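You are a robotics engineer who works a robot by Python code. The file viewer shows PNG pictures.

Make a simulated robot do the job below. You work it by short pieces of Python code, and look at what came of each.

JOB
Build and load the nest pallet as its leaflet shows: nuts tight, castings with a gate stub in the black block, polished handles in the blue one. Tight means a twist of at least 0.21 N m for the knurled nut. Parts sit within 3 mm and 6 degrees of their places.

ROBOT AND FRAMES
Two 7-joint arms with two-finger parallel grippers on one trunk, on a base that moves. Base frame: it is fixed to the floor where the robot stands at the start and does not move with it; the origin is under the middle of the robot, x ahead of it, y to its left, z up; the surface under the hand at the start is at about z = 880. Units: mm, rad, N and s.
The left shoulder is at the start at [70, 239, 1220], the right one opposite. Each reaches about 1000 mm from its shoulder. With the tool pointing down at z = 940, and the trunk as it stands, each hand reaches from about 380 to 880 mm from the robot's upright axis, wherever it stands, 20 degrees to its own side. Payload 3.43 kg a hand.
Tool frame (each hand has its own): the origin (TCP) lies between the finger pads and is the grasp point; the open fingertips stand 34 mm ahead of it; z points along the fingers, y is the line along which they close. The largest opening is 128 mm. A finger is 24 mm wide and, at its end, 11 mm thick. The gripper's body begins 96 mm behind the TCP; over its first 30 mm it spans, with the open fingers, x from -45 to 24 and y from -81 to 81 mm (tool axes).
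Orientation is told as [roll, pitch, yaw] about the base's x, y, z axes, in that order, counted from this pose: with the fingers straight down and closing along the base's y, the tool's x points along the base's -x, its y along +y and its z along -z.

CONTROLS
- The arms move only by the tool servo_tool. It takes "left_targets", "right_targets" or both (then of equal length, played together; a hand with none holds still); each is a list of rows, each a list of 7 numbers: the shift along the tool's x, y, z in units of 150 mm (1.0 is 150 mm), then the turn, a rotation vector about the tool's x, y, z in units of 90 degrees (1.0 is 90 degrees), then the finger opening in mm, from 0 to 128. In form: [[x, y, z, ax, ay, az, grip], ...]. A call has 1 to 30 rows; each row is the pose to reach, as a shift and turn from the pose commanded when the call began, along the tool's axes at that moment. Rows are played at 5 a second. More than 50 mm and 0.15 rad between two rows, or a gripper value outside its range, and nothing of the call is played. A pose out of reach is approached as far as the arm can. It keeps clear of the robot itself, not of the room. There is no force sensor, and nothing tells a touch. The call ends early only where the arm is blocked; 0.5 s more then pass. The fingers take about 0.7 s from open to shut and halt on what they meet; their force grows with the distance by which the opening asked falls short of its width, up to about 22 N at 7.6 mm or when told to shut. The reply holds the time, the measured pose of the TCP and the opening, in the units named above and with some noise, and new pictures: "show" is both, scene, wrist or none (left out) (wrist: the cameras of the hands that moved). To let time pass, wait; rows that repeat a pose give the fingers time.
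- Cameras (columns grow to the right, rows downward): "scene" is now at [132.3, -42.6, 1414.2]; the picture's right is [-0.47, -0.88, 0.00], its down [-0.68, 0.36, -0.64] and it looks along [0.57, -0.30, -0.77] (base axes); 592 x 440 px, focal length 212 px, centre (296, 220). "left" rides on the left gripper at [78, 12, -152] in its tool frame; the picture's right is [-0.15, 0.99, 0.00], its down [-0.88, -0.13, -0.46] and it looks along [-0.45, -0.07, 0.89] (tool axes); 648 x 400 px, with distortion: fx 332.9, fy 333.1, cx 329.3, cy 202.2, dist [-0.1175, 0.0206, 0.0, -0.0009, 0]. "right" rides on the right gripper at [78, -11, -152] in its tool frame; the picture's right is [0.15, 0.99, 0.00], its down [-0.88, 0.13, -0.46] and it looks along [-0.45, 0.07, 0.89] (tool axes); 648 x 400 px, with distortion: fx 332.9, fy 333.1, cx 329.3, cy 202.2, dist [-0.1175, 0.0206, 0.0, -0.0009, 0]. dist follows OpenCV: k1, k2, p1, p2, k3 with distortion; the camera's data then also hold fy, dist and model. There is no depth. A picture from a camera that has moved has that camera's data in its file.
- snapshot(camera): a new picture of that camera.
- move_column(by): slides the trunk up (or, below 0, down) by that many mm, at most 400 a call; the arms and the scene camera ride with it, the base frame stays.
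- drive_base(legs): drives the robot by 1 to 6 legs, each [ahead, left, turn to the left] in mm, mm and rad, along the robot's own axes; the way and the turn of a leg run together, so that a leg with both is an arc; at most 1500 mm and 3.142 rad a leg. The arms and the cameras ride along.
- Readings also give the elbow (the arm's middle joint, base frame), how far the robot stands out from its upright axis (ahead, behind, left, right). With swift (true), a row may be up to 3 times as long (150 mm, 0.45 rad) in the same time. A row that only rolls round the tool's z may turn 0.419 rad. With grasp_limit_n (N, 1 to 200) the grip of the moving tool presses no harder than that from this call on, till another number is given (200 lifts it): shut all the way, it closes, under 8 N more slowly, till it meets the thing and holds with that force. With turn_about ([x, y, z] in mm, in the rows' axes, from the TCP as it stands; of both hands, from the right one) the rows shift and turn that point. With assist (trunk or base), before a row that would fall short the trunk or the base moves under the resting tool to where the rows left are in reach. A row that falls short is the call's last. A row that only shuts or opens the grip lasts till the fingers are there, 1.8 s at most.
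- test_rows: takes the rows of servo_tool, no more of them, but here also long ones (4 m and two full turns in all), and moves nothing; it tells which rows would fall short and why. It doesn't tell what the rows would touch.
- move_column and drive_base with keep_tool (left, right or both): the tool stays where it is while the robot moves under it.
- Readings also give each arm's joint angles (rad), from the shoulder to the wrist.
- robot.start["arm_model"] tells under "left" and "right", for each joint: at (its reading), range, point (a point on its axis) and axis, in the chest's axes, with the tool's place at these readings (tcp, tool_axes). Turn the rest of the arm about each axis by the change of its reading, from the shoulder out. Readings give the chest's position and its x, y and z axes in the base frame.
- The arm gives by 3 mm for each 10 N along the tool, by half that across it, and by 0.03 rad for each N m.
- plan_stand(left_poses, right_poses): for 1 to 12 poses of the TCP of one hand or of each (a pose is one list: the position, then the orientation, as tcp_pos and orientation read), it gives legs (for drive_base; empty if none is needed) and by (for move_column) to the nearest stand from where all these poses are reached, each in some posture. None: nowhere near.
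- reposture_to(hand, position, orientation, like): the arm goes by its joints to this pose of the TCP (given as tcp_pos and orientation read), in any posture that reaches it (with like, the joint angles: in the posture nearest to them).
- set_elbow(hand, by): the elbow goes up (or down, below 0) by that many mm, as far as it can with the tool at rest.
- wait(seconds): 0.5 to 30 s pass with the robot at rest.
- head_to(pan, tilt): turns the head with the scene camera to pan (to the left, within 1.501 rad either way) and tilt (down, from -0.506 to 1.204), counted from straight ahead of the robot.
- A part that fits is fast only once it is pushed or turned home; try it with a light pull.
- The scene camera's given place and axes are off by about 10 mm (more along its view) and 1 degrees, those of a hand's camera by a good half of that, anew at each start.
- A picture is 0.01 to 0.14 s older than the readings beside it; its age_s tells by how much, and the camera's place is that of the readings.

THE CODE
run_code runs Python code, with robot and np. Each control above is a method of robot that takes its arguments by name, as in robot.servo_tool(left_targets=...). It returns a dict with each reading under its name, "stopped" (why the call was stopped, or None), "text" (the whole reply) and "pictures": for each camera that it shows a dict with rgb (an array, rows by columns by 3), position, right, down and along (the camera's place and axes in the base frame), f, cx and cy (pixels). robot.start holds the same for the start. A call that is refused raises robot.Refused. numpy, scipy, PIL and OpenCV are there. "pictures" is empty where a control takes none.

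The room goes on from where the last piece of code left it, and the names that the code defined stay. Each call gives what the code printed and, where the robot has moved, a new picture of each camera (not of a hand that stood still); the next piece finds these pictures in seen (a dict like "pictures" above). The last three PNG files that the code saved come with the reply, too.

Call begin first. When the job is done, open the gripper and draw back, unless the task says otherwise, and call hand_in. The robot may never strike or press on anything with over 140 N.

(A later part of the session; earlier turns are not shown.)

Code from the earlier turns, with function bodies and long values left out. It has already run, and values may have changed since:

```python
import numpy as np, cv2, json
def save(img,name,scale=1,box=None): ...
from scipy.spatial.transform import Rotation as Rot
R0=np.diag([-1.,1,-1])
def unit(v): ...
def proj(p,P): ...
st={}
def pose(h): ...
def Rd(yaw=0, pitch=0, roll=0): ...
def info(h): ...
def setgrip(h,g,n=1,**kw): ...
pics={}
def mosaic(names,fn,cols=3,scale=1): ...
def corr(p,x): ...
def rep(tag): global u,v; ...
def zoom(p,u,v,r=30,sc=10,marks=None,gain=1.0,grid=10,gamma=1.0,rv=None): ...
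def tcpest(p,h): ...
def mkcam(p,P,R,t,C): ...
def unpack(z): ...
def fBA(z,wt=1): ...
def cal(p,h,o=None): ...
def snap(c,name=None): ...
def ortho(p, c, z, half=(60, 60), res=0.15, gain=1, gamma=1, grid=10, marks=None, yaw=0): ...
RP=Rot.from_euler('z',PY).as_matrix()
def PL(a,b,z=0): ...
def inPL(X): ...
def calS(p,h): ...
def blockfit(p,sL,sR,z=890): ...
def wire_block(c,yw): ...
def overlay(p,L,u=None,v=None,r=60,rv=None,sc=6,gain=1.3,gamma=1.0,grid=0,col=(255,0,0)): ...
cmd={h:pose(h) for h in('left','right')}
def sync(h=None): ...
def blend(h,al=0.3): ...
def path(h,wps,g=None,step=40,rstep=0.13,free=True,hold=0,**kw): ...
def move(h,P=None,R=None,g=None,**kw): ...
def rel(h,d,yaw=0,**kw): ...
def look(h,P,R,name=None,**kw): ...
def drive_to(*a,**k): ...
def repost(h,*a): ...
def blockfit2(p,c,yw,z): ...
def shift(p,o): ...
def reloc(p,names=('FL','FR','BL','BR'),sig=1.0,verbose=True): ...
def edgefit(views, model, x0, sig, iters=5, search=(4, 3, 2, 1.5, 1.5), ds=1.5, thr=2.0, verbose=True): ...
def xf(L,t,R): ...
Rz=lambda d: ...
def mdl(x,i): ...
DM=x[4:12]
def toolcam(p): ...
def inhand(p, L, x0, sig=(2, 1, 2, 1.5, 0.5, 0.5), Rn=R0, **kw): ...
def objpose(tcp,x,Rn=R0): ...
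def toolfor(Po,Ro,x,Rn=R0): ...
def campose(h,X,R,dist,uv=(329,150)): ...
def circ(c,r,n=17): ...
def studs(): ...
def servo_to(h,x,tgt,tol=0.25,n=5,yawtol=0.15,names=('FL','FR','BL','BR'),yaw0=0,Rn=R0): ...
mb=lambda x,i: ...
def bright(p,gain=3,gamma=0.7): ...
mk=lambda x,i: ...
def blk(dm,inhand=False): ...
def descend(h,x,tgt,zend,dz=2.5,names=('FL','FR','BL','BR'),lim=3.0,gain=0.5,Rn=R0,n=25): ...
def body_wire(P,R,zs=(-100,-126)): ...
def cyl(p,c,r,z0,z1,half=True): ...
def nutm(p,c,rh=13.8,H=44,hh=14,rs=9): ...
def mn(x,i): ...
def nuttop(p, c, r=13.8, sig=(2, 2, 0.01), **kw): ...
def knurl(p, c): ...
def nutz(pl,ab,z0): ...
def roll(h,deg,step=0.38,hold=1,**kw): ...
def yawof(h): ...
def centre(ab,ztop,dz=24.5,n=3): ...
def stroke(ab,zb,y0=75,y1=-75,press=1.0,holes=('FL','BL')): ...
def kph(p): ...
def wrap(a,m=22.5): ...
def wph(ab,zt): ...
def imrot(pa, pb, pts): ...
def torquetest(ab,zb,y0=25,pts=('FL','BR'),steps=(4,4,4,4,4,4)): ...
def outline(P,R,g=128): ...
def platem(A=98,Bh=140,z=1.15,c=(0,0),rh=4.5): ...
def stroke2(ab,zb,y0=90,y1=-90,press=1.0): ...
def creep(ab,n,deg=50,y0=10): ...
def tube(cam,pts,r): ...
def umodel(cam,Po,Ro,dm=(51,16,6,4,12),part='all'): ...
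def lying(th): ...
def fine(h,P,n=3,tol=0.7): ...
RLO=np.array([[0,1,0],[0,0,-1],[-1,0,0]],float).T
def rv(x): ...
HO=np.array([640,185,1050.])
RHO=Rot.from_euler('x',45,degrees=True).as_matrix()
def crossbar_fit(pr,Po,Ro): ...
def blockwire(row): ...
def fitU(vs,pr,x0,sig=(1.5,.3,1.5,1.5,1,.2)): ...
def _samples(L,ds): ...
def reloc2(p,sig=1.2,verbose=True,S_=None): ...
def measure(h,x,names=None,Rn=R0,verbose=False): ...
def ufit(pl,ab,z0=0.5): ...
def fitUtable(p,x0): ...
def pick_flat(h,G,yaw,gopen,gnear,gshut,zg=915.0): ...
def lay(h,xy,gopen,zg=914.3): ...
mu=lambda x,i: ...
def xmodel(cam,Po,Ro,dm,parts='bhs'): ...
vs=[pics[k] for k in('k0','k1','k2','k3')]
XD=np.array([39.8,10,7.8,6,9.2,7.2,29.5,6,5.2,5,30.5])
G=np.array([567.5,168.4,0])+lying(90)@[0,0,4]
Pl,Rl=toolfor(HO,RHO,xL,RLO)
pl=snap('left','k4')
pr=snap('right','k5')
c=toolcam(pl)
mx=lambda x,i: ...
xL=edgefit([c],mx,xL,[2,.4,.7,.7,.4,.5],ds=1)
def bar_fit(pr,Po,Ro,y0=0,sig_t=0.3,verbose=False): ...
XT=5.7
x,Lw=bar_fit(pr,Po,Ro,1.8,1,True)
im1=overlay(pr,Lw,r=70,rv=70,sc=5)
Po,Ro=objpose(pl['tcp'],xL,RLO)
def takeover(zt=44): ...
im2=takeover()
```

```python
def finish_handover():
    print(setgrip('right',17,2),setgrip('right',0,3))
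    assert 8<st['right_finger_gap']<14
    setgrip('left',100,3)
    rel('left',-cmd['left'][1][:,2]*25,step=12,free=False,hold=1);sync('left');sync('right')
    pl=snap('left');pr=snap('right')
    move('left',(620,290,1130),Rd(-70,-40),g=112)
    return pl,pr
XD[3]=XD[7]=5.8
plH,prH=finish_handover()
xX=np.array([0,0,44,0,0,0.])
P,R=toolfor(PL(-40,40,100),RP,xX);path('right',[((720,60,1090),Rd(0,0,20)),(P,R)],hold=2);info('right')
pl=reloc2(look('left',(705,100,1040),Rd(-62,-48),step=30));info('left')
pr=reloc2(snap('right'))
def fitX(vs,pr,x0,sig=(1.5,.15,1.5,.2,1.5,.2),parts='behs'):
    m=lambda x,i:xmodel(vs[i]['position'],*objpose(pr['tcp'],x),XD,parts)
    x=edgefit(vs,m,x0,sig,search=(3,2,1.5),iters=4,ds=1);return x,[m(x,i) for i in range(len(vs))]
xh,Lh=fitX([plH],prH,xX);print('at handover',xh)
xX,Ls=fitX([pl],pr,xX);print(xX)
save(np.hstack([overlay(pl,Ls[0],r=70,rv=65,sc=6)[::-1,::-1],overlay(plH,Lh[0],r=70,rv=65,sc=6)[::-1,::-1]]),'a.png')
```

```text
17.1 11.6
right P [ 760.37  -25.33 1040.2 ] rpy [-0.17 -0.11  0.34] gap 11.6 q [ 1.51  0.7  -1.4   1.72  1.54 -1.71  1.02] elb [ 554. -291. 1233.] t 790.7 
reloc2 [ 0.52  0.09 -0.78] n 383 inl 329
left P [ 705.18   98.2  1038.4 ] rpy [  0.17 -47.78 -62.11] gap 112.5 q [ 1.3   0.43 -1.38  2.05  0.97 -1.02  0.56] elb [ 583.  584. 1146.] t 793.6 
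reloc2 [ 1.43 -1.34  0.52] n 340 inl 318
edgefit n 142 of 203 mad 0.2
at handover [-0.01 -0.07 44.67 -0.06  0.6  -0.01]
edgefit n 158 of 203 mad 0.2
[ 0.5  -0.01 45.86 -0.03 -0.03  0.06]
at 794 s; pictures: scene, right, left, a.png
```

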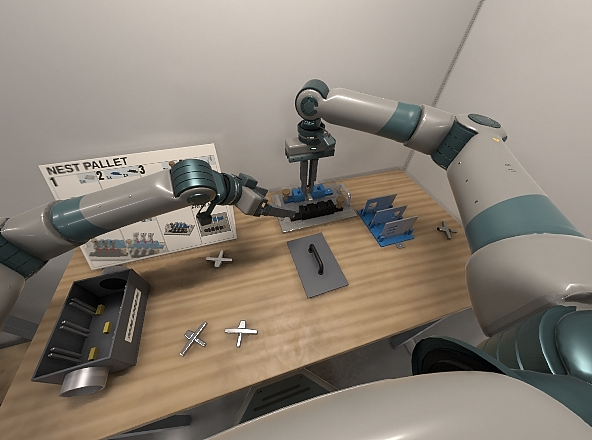

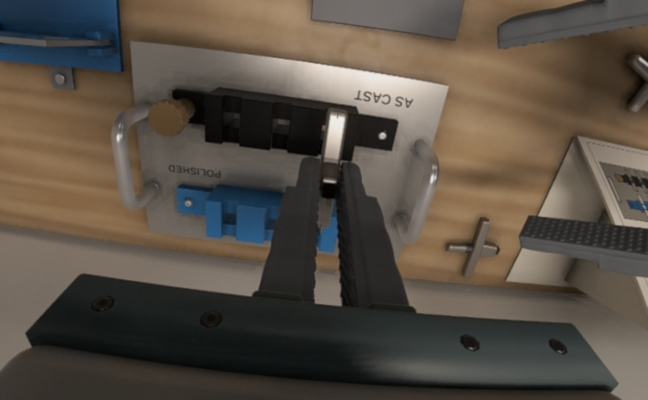

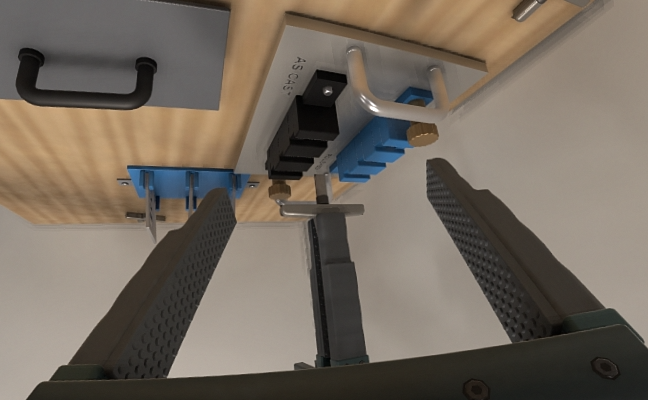

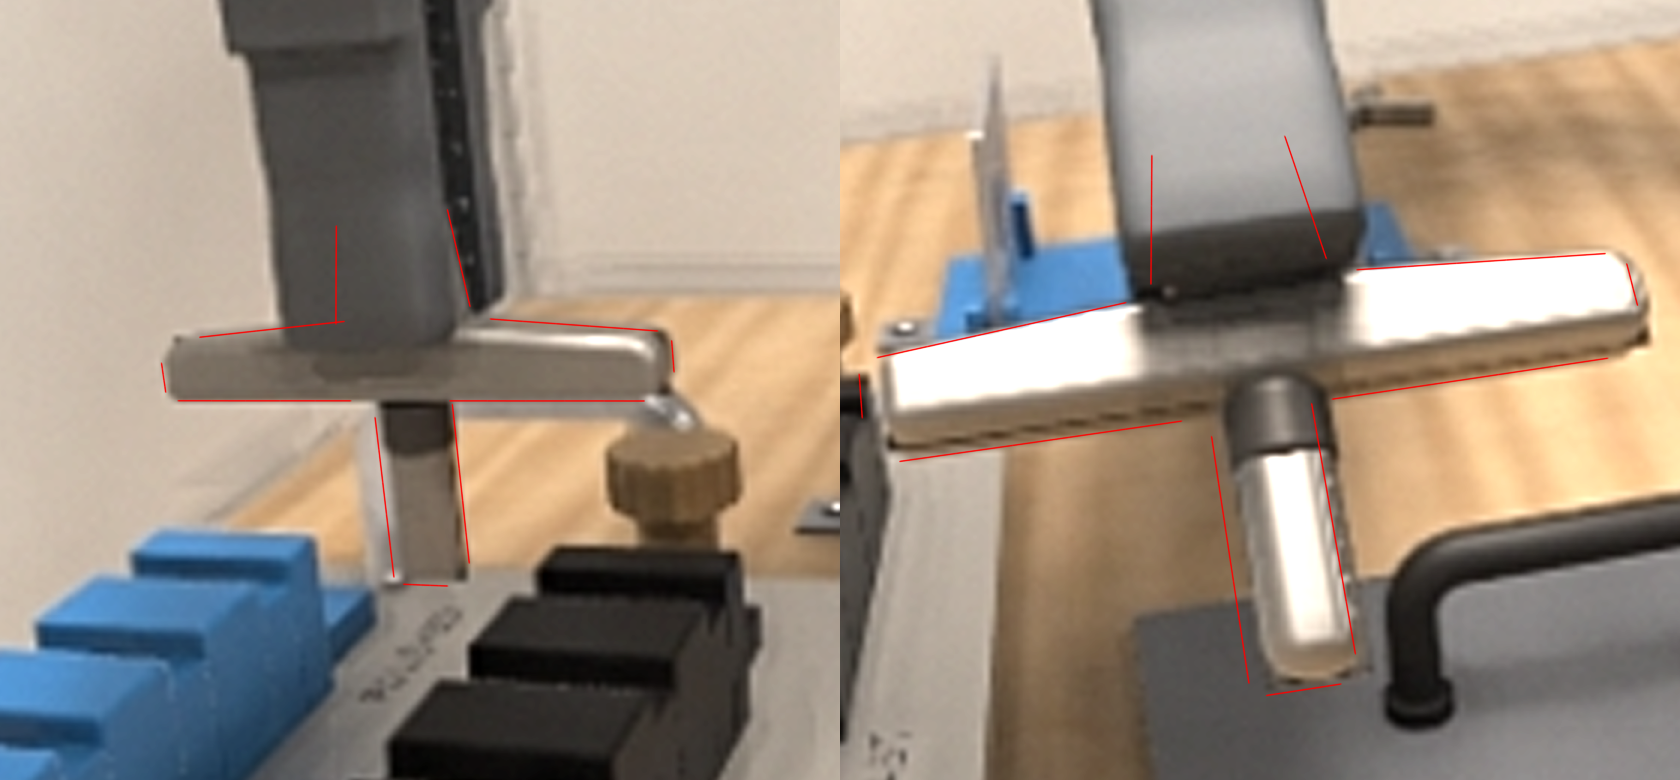

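```python
def fitblock(vs,row):
    m=lambda x,i:xf(blk(DM)[:4]+[l for l in blk(DM)[4:8:2]],PL(47*row+x[0],x[1],x[2]),RP@Rz(x[3]))
    return edgefit(vs,m,[0,0,0.3,0],[.5,.5,.3,.3],search=(2,1.5,1.5),iters=3)
BK=fitblock([bright(pr,1.5),bright(pl,1.5)],-1);BL_=fitblock([pr,pl],1);print(BK,BL_)
def slot(row,k):
    f=BK if row<0 else BL_;return (47*row+f[0]-40*k*np.radians(f[3]),40*k+f[1])
def hover_x(row,k):
    ab=slot(row,k)
    P,R=toolfor(PL(*ab,100),RP,xX);move('right',P,R)
    P,R=toolfor(PL(*ab,72),RP,xX);move('right',P,R,step=10,hold=2)
    p=servo_to('right',xX,(*ab,68),n=4,tol=.3,yawtol=.4)
    return ab,p
ab,p=hover_x(-1,-1)
def sideview(p,fn='a.png'):
    pl=reloc2(snap('left'),verbose=False);Po,Ro=objpose(p['tcp'],xX)
    u,v=proj(pl,Po)[0];u2,v2=proj(p,Po)[0]
    save(np.hstack([overlay(pl,xmodel(pl['position'],Po,Ro,XD,'bes'),u,v,r=60,rv=55,sc=7,gain=1.6,gamma=.85)[::-1,::-1],zoom(p,u2,v2,55,7,gain=1.6,gamma=.85,grid=0)[::-1,::-1]]),fn)
sideview(p)
```

```text
edgefit n 705 of 812 mad 0.29
edgefit n 611 of 812 mad 0.2
[-0.49  0.17  0.3  -0.31] [ 0.44 -0.71  0.18 -0.25]
 at [-48.27 -39.6   72.3 ] [-0.2   0.03 -0.07]
 at [-47.71 -39.24  68.58] [-0.2   0.03 -0.07]
 at [-47.55 -39.69  67.78] [-0.2   0.03 -0.07]
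at 798 s; pictures: scene, right, a.png
```

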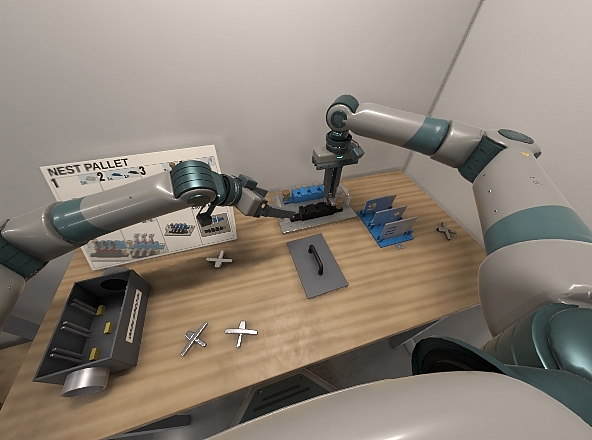

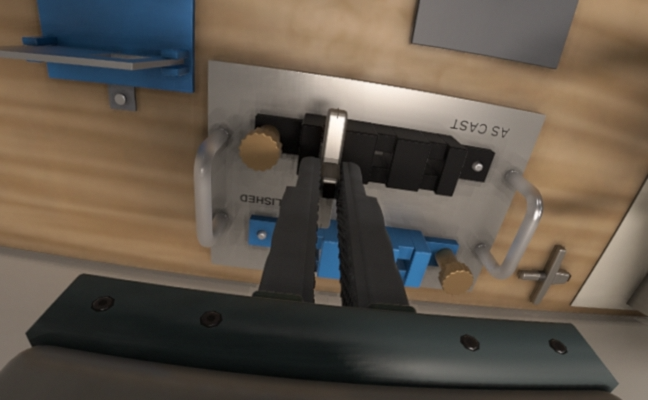

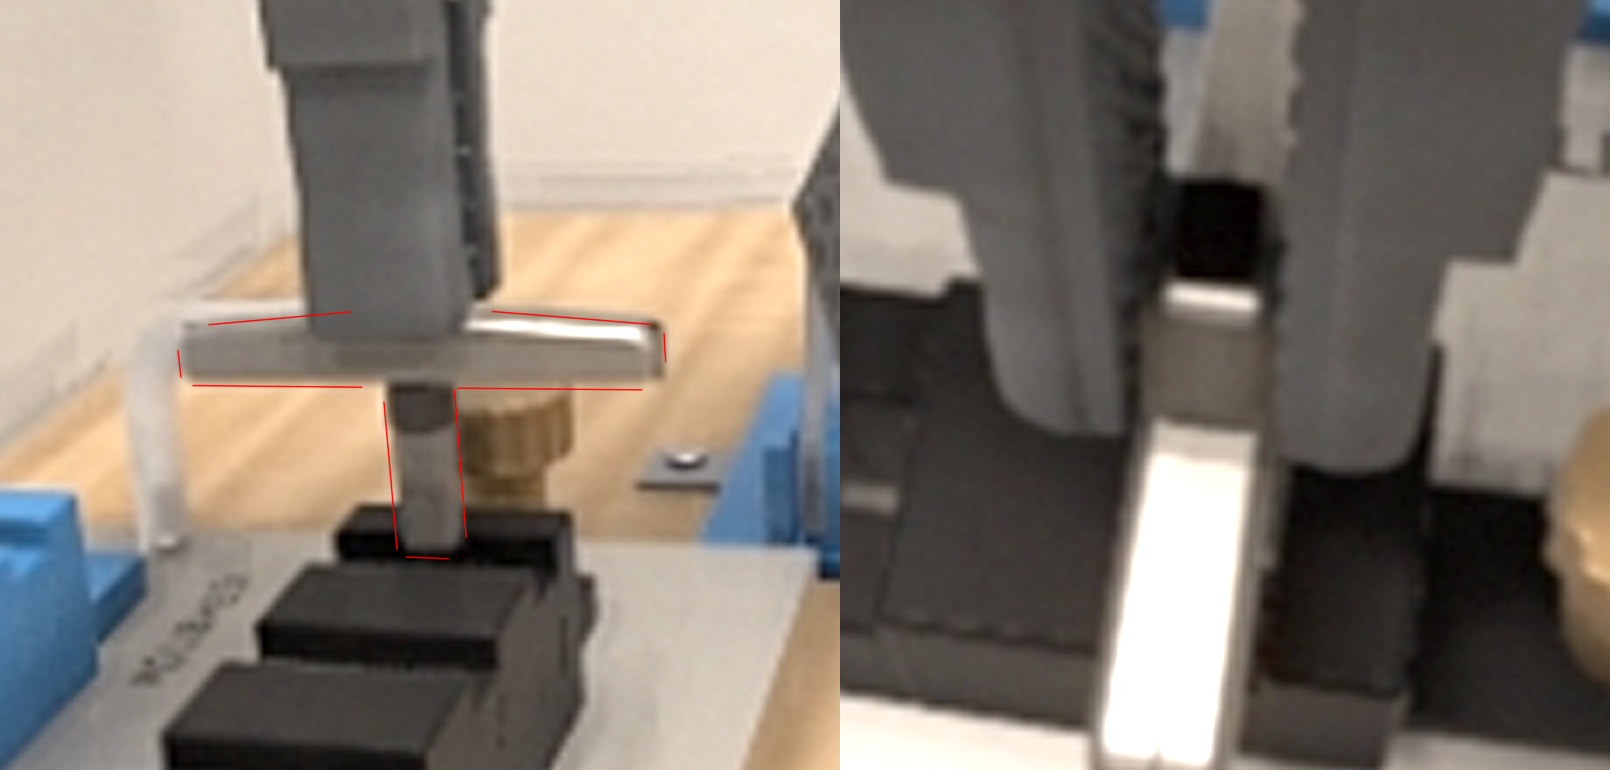

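```python
p=descend('right',xX,ab,27,dz=2.5,lim=2.5)
sideview(p)
```

```text
[-47.59 -40.19  65.67] [-0.2   0.03 -0.07] lag [ 0.32 -0.44 -0.44]
[-48.23 -40.53  62.91] [-0.2   0.03 -0.07] lag [ 0.9   0.08 -0.17]
[-47.63 -40.42  60.31] [-0.2   0.03 -0.07] lag [ 0.56  0.32 -0.08]
[-47.66 -39.92  57.55] [-0.2  -0.08 -0.07] lag [0.65 0.12 0.18]
[-47.66 -39.57  54.99] [-0.14 -0.2   0.04] lag [ 0.72 -0.15  0.24]
[-47.62 -40.33  52.17] [-0.14 -0.08  0.04] lag [0.56 0.48 0.57]
[-47.59 -39.7   50.57] [-0.14 -0.08  0.04] lag [ 0.49  0.1  -0.33]
[-47.63 -40.54  47.7 ] [ 0.26  0.03 -0.07] lag [0.37 1.19 0.03]
[-47.58 -39.58  45.09] [ 0.14  0.14 -0.07] lag [0.2  0.5  0.15]
[-47.65 -39.62  42.44] [ 0.26  0.03 -0.07] lag [0.29 0.5  0.29]
[-47.55 -39.    39.81] [ 0.14  0.14 -0.07] lag [ 0.08 -0.32  0.42]
[-47.46 -39.96  37.18] [0.26 0.14 0.04] lag [-0.1   0.32  0.55]
[-47.53 -40.13  35.77] [0.26 0.03 0.04] lag [-0.06  0.55 -0.53]
[-47.49 -39.62  32.93] [0.26 0.03 0.04] lag [-0.19  0.19 -0.19]
[-47.15 -40.3   28.5 ] [0.26 0.03 0.04] lag [-0.65  0.76  1.73]
[-47.13 -39.69  27.91] [ 0.03 -0.14 -0.07] lag [-0.8   0.2  -0.18]
[-47.5 -38.6  30.7] [ 0.03 -0.2  -0.07] lag [-0.67 -0.96 -5.47]
at 808 s; pictures: scene, right, a.png
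```

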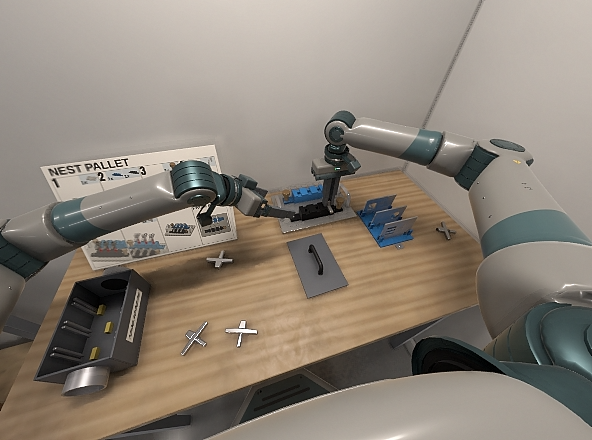

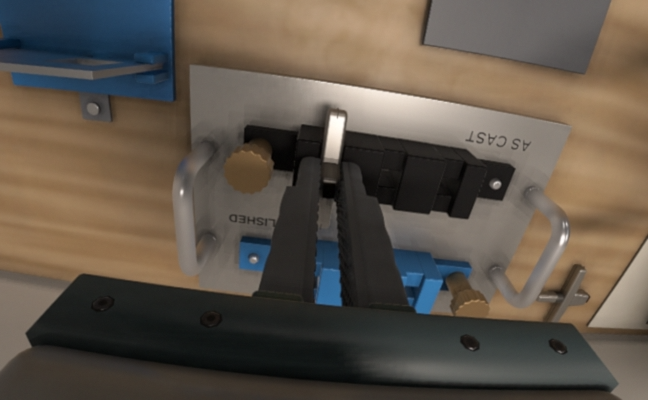

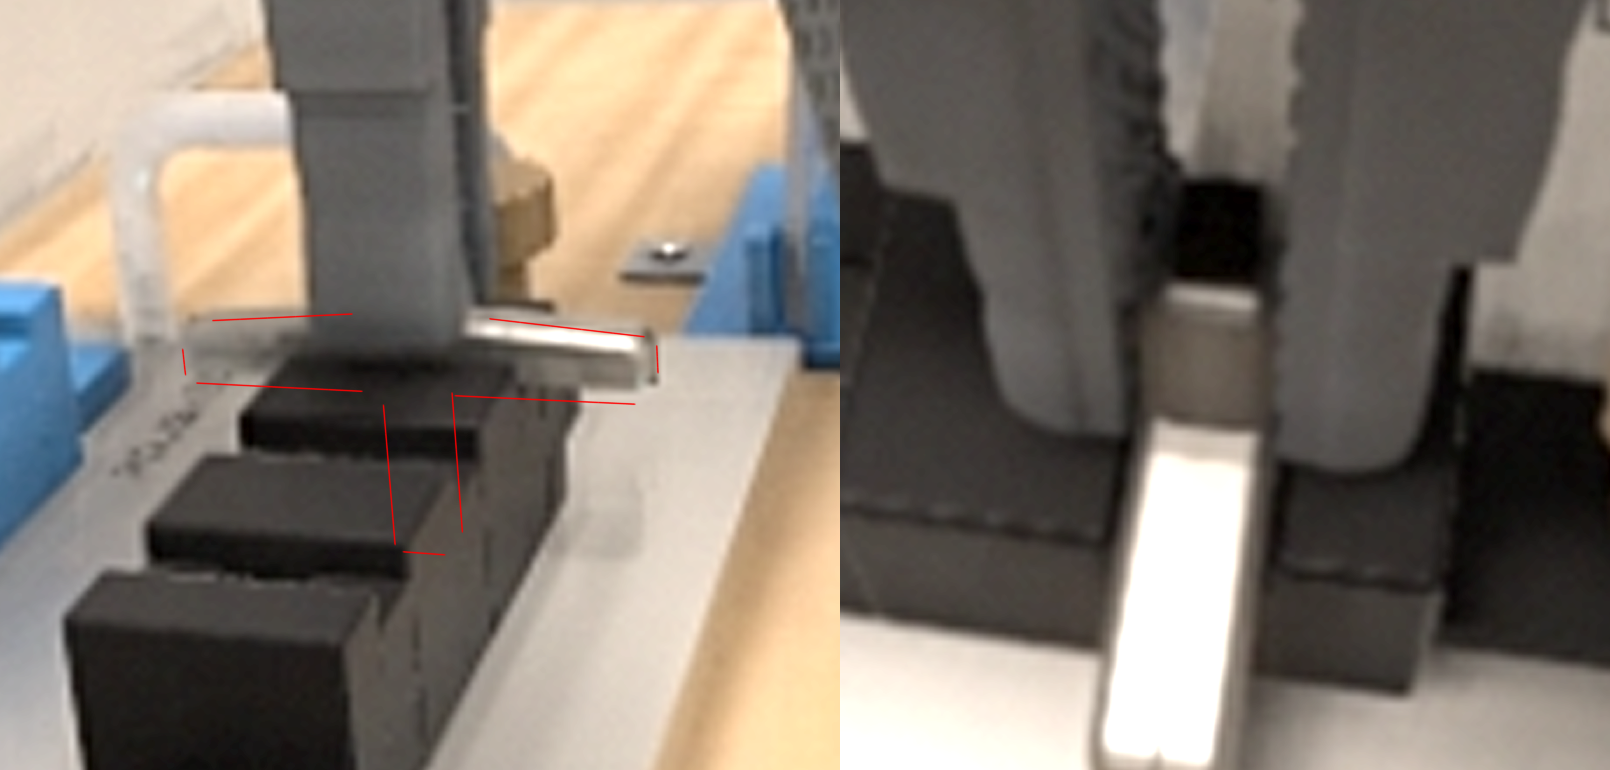

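```python
def release_x():
    P=pose('right')[0];lag=cmd['right'][0]-P
    rel('right',(0,0,max(0,-lag[2]-0.7)),hold=1,free=False);setgrip('right',24,3);rel('right',(0,0,40),step=10,free=False);sync('right')
def check_x(row,ks,fn='a.png'):
    pr=reloc2(look('right',PL(47*row+5,-10,150),Rd(0),g=128),verbose=False);pl=reloc2(snap('left'),verbose=False);vs=[pl,pr];Ls=[[],[]]
    for k in ks:
        ab=slot(row,k);m=lambda x,i:xmodel(vs[i]['position'],PL(ab[0]+x[0],ab[1]+x[1],x[2]),RP@rv(x[3:6]),XD,'beh')
        x=edgefit(vs,m,[0,0,32,0,0,0],[1.5,1,2,2,2,2],search=(2.5,2,1.5),iters=4,ds=1,verbose=False);print('slot',row,k,x)
        for i in(0,1): Ls[i]+=m(x,i)
    save(np.hstack([overlay(q,L,r=70,rv=60,sc=6,gain=1.5,gamma=.9)[::-1,::-1] for q,L in zip(vs,Ls)]),fn)
release_x();check_x(-1,[-1])
```

```text
slot -1 -1 [ 0.06 -0.05 32.42 -2.57 -0.72  1.86]
at 812 s; pictures: scene, right, a.png
```

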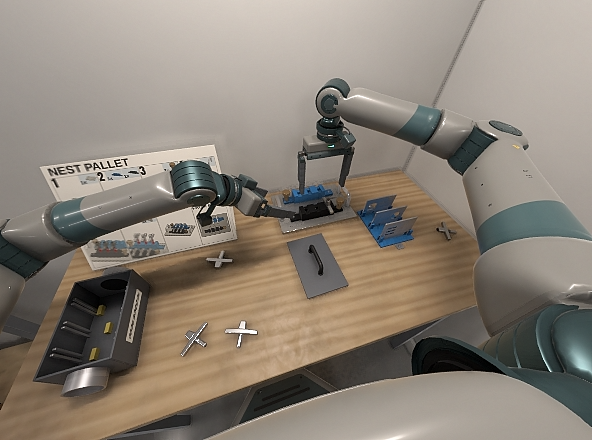

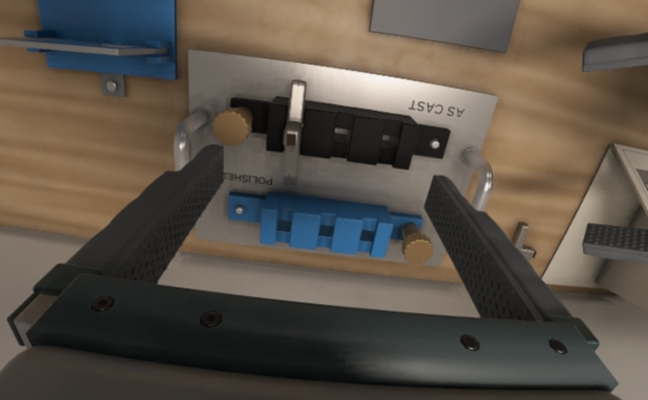

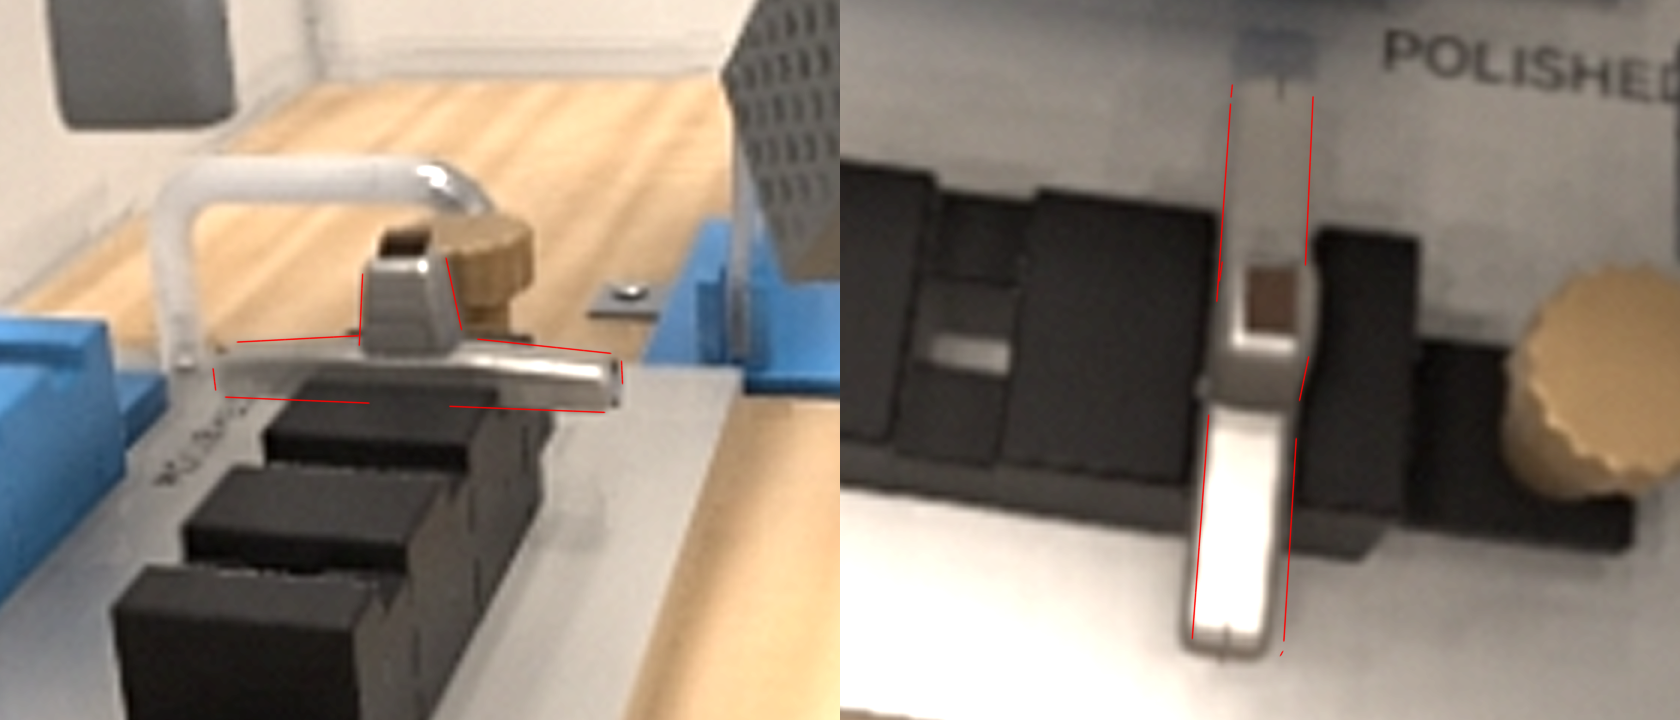

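```python
path('left',[((620,290,1130),Rd(-60,-30)),((580,440,1150),Rd(-45))]);info('left')
move('right',(780,0,1070),Rd(45,-6),g=92)
p=reloc2(look('right',(830,120,1010),Rd(90,-12),'c4a'));info('right')
save(ortho(p,(860,170),886,(75,70),0.15,gain=1.4),'a.png')
```

```text
left P [ 581.47  442.47 1151.1 ] rpy [ -0.23   0.17 -45.09] gap 112.5 q [ 1.74  0.92 -1.36  2.23  1.87 -1.78  0.56] elb [ 472.  756. 1308.] t 815.2 
reloc2 [-0.26 -0.82 -0.4 ] n 125 inl 65
right P [ 830.85  120.05 1008.6 ] rpy [ -0.06 -11.86  90.24] gap 91.9 q [ 1.44  0.41 -1.36  1.38  1.54 -1.52 -0.61] elb [ 609. -187. 1208.] t 819.9
at 820 s; pictures: scene, right, left, a.png
```

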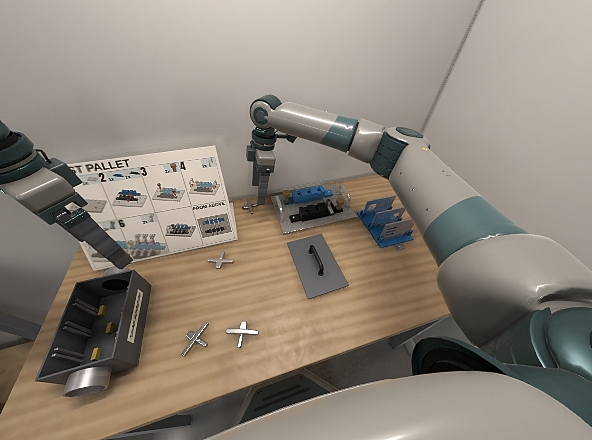

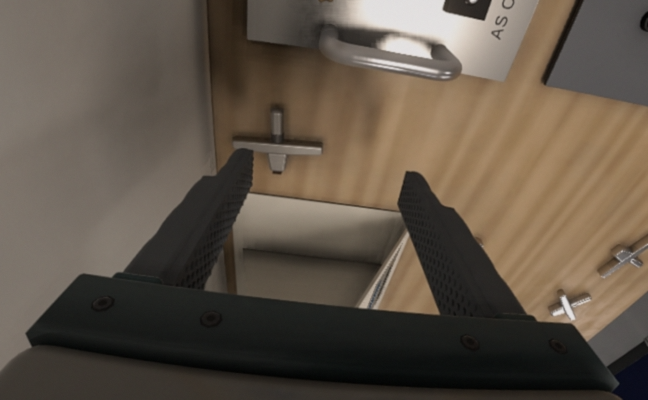

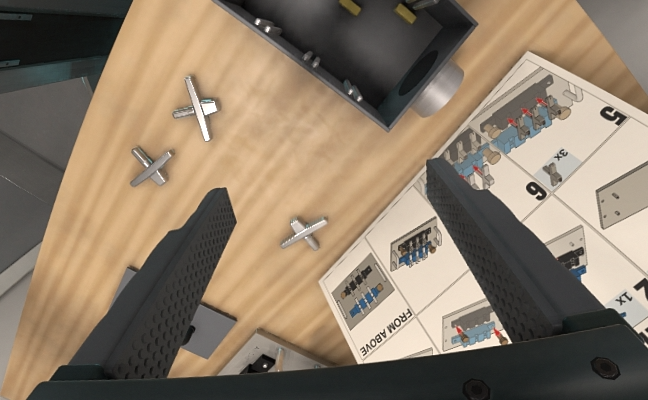

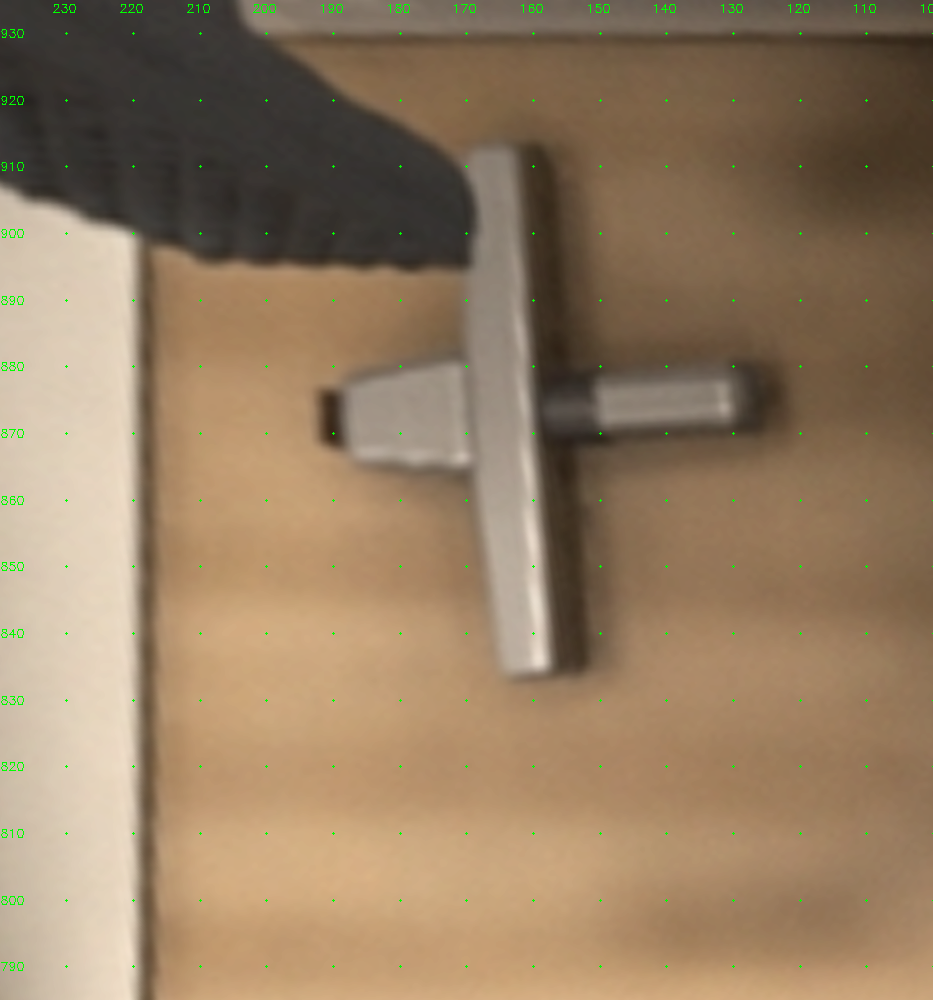

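```python
def fitXtable(p,x0,parts='behs',sig=(2,2,2)):
    m=lambda x,i:xmodel(p['position'],np.array([x[0],x[1],885.6]),lying(x[2]),XD,parts)
    x=edgefit([p],m,x0,sig,search=(2.5,2,1.5),iters=4,ds=1);return x,m(x,0)
x,Lw=fitXtable(p,[873.6,158.5,183.4]);print(x)
Rg=Rot.from_euler('y',-6.5,degrees=True).as_matrix()@Rd(x[2]-90)
Gs=np.array([x[0],x[1],885.6])+lying(x[2])@[0,0,-17]
Pg=Gs-Rg[:,2]*30.3;print(Pg)
for pt in([24,63,-100],[24,-63,-100],[-24,-63,-100],[-45,-20,-100],[-45,20,-135],[0,-28,-30],[0,28,-30],[0,-25,34],[0,25,34]): print(Pg+Rg@pt)
move('right',Pg-Rg[:,2]*30,Rg,g=30,step=20,hold=2);info('right')
p=snap('right');x2,Lw=fitXtable(p,x,'hs',(2,2,.3));print(x2)
save(overlay(p,xmodel(p['position'],np.array([x2[0],x2[1],885.6]),lying(x2[2]),XD,'behs'),r=80,rv=70,sc=6),'a.png')
```

```text
edgefit n 148 of 203 mad 0.19
[875.94 157.03 184.18]
[873.75 140.08 915.71]
[ 801.74  111.55 1008.15]
[ 926.6   120.73 1022.37]
[ 923.12  168.6  1021.98]
[ 878.99  186.41 1016.95]
[ 835.39  183.5  1047.21]
[898.1  142.12 948.67]
[842.61 138.04 942.35]
[902.37 141.9  884.75]
[852.83 138.26 879.1 ]
right P [871.04 139.47 943.3 ] rpy [-6.36  0.52 93.79] gap 29.7 q [ 1.42  0.26 -1.49  1.21  1.32 -1.49 -0.67] elb [ 623. -118. 1192.] t 821.4 
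edgefit n 41 of 88 mad 0.17
[875.21 159.25 184.43]
at 821 s; pictures: scene, right, a.png
```

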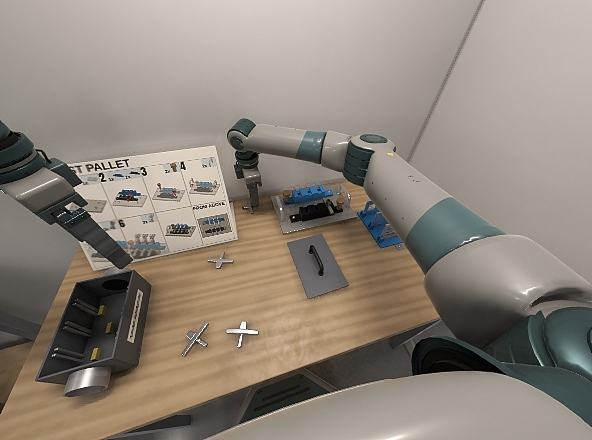

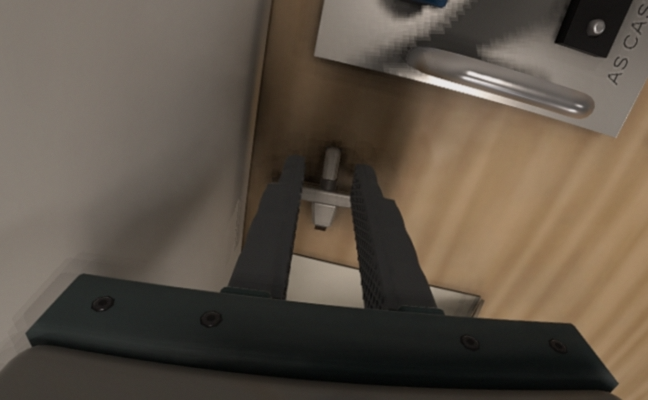

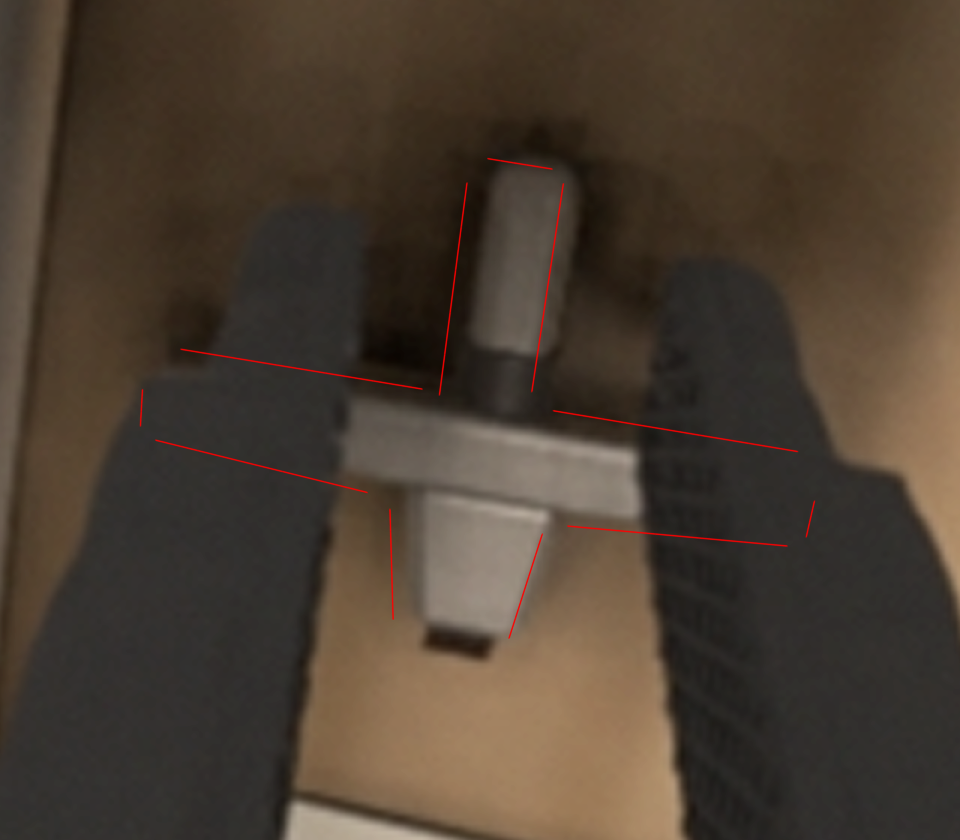

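```python
print(info('right'))
print(Pg,Rg)
```

```text
right P [871.04 139.47 943.3 ] rpy [-6.36  0.52 93.79] gap 29.7 q [ 1.42  0.26 -1.49  1.21  1.32 -1.49 -0.67] elb [ 623. -118. 1192.] t 821.4 
None
[873.75 140.08 915.71] [[ 0.07 -0.99  0.11]
 [-1.   -0.07  0.  ]
 [ 0.01 -0.11 -0.99]]
at 821 s; pictures: none, as the robot has not moved
```

```python
setgrip('right',24,2)
p=snap('right','c4a')
x,L=fitXtable(p,[873.3,158.5,184]);print(x)
save(np.hstack([overlay(p,L,r=90,rv=70,sc=5)]),'a.png')
save(p['rgb'],'b.png')
print(p['tcp'])
```

```text
edgefit n 97 of 205 mad 0.29
[872.69 158.94 187.22]
(array([871.01, 139.6 , 942.99]), array([[ 0.08, -0.99,  0.11],
       [-1.  , -0.08, -0.  ],
       [ 0.01, -0.11, -0.99]]))
at 822 s; pictures: scene, right, a.png, b.png
```

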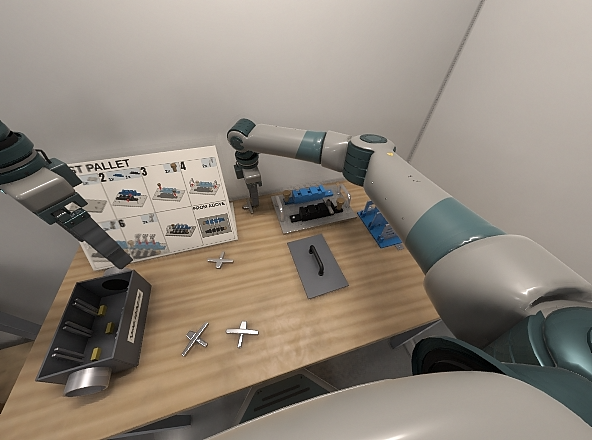

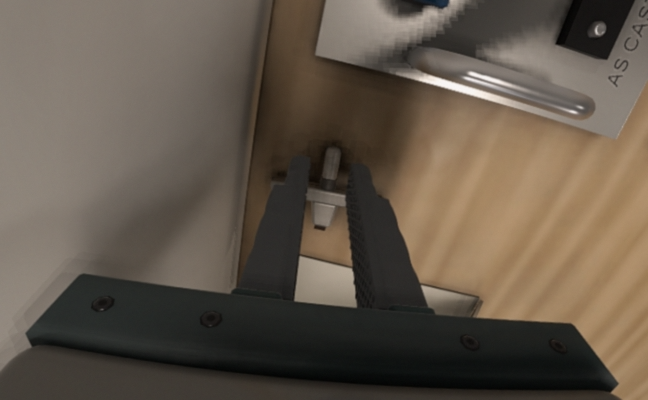

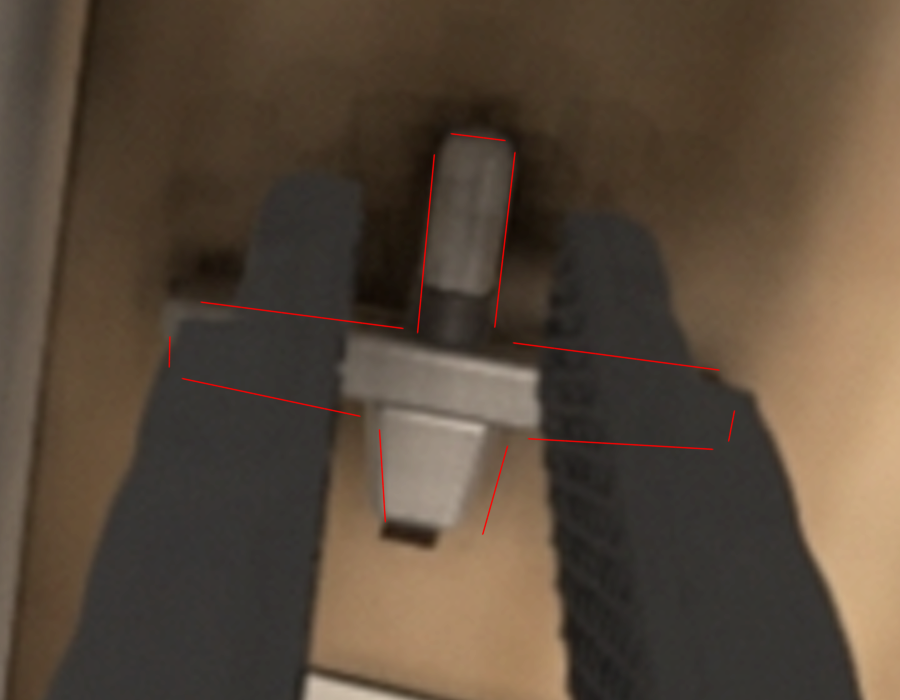

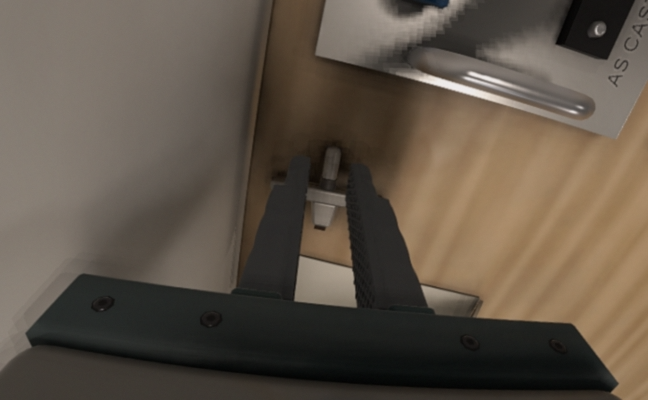

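```python
Pg2=Pg+np.array([-2,1.2,0])
move('right',Pg2-Rg[:,2]*12,Rg,step=8,hold=1);print(fine('right',Pg2-Rg[:,2]*12,n=2))
p=snap('right');a=overlay(p,L,r=90,rv=70,sc=5)
rel('right',Rg[:,2]*11.5,step=5,hold=1,free=False);print(fine('right',Pg2,n=2,tol=0.9))
p=snap('right');b=overlay(p,L,r=90,rv=70,sc=5)
save(np.hstack([a,b]),'a.png');print(p['tcp'],cmd['right'][0])
```

```text
[ 0.35 -0.41  0.44]
[ 0.02 -0.62 -0.37]
(array([871.73, 141.9 , 916.07]), array([[ 0.08, -0.99,  0.11],
       [-1.  , -0.08, -0.  ],
       [ 0.01, -0.11, -0.99]])) [871.66 141.34 915.77]
at 825 s; pictures: scene, right, a.png
```

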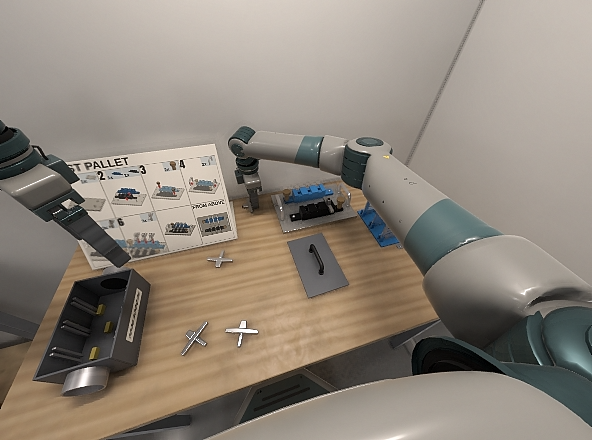

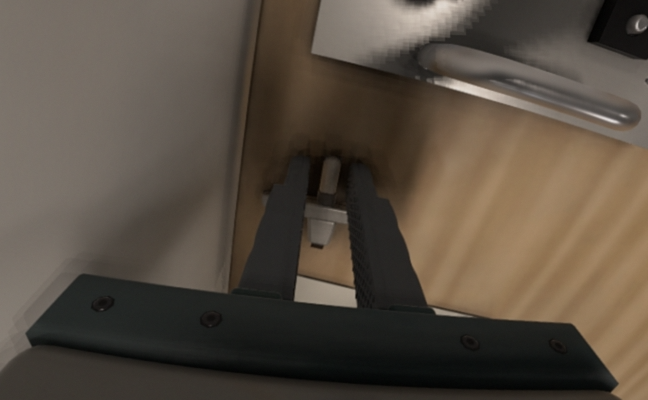

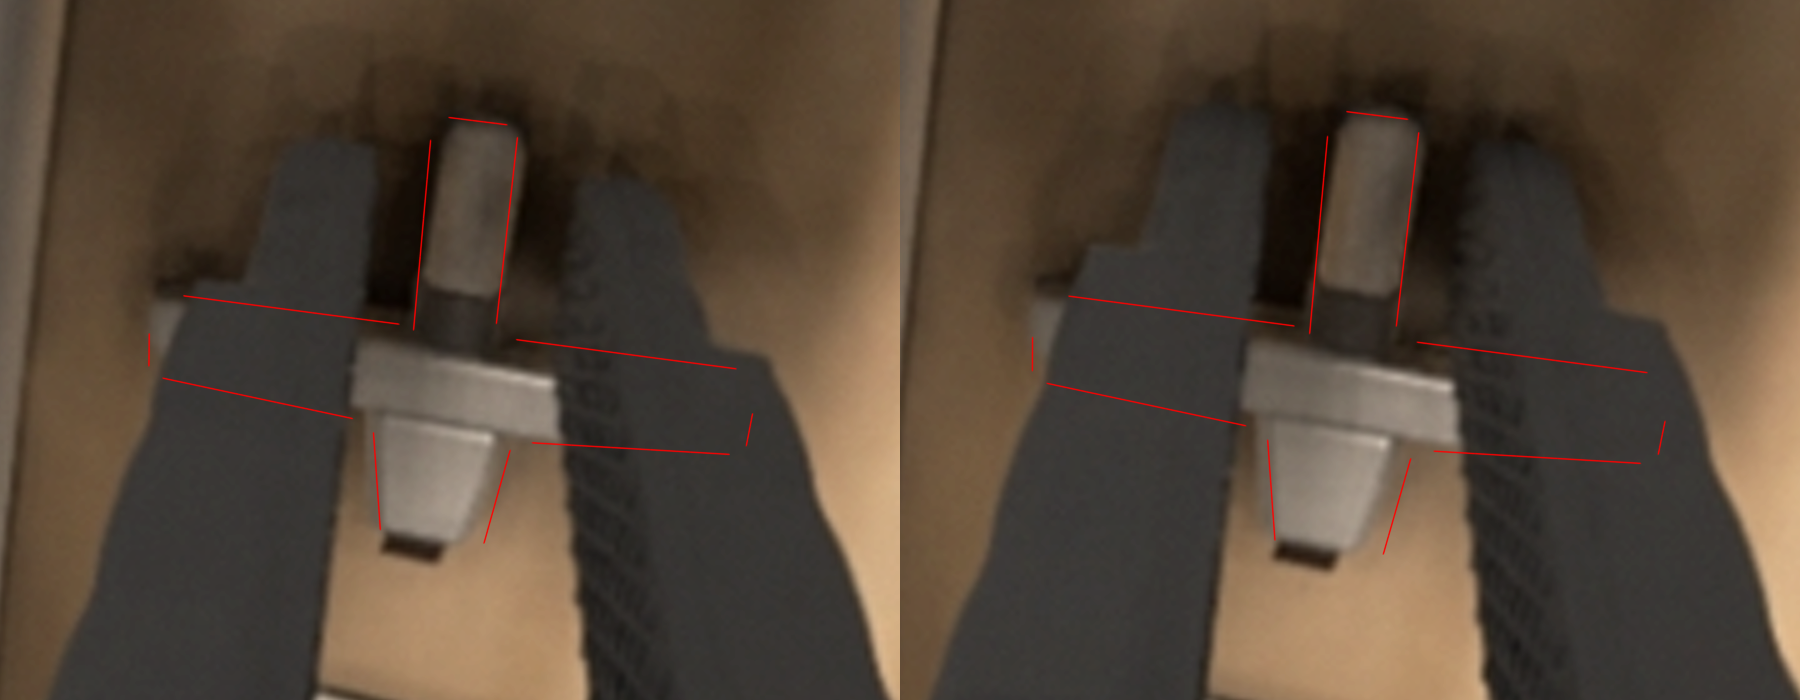

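```python
print(setgrip('right',14,2),setgrip('right',0,3))
p0=snap('right')
rel('right',(-3,0,12),step=5,hold=2,free=False);sync('right')
p=snap('right')
save(np.hstack([zoom(p0,325,210,90,5,gain=1.5,rv=70),zoom(p,325,210,90,5,gain=1.5,rv=70)]),'a.png');print(p['tcp'],p['gap'])
```

```text
13.8 10.1
(array([868.9 , 140.83, 927.76]), array([[ 0.08, -0.99,  0.12],
       [-1.  , -0.08, -0.01],
       [ 0.01, -0.11, -0.99]])) 9.5
at 828 s; pictures: scene, right, a.png
```

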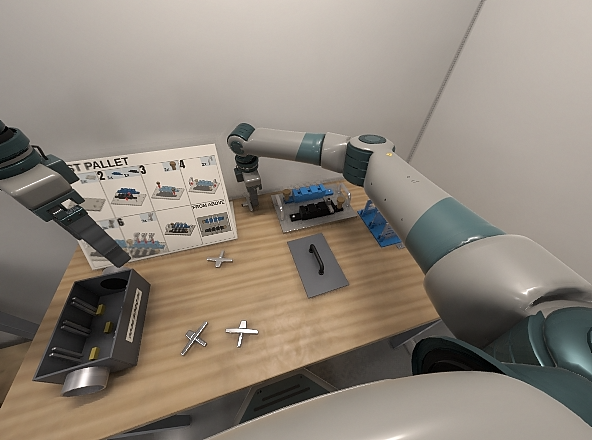

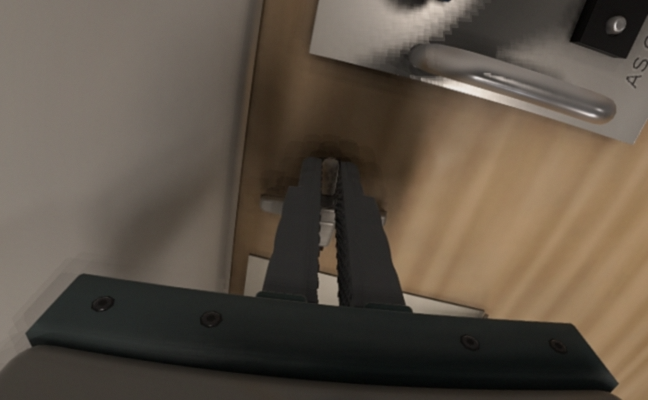

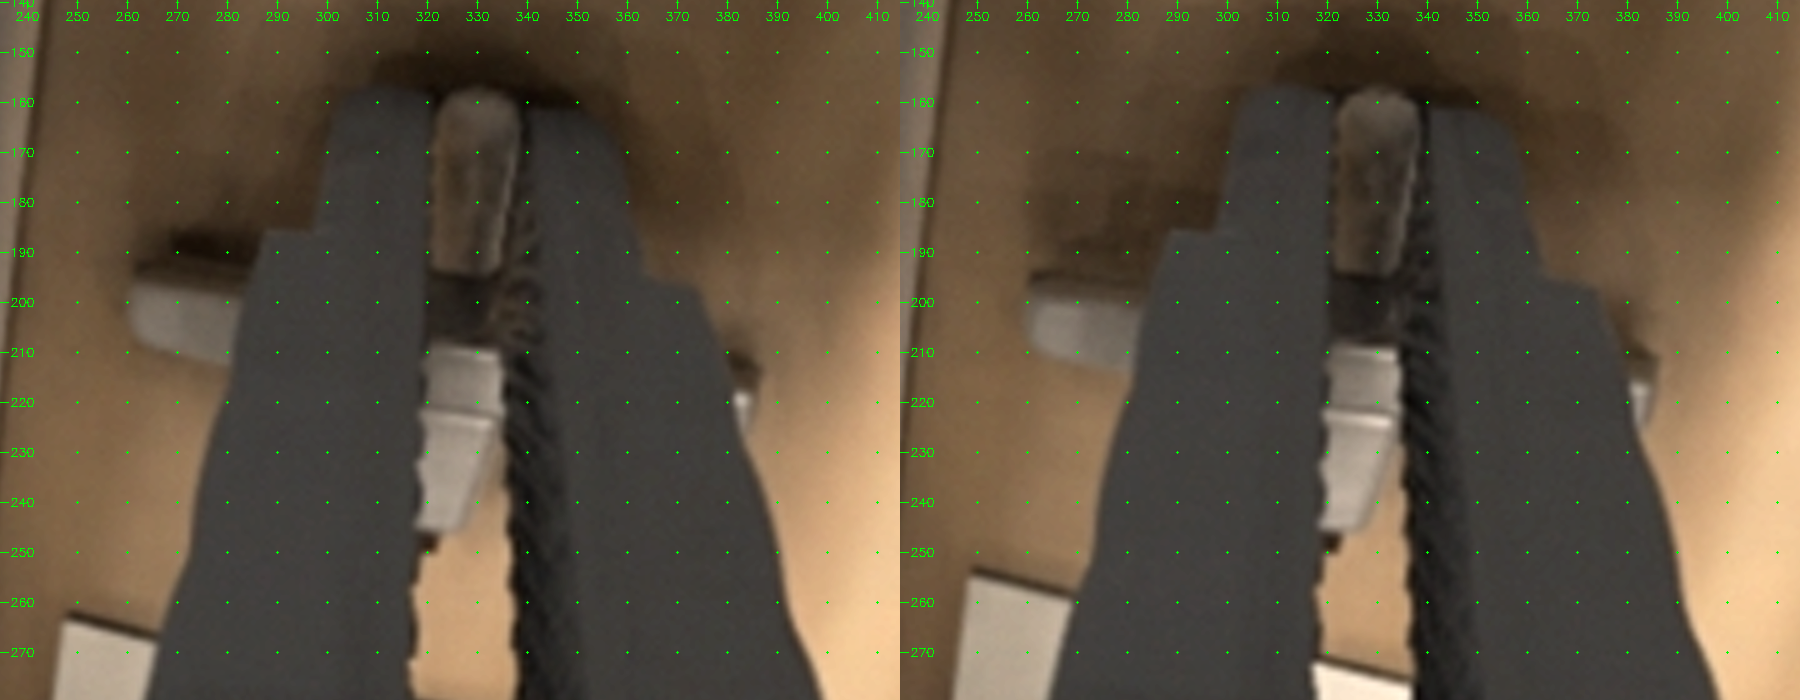

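```python
path('right',[((845,135,955),Rg),((700,130,965),Rd(90))],step=20)
path('right',[((600,160,965),Rd(45)),((553,170,950),Rd(0))],step=25,hold=2)
p=snap('right');print(p['tcp'],p['gap'])
save(zoom(p,325,210,90,5,gain=1.3,rv=70),'a.png')
```

```text
(array([554.05, 170.98, 950.13]), array([[-1., -0., -0.],
       [-0.,  1.,  0.],
       [ 0.,  0., -1.]])) 9.5
at 834 s; pictures: scene, right, a.png
```

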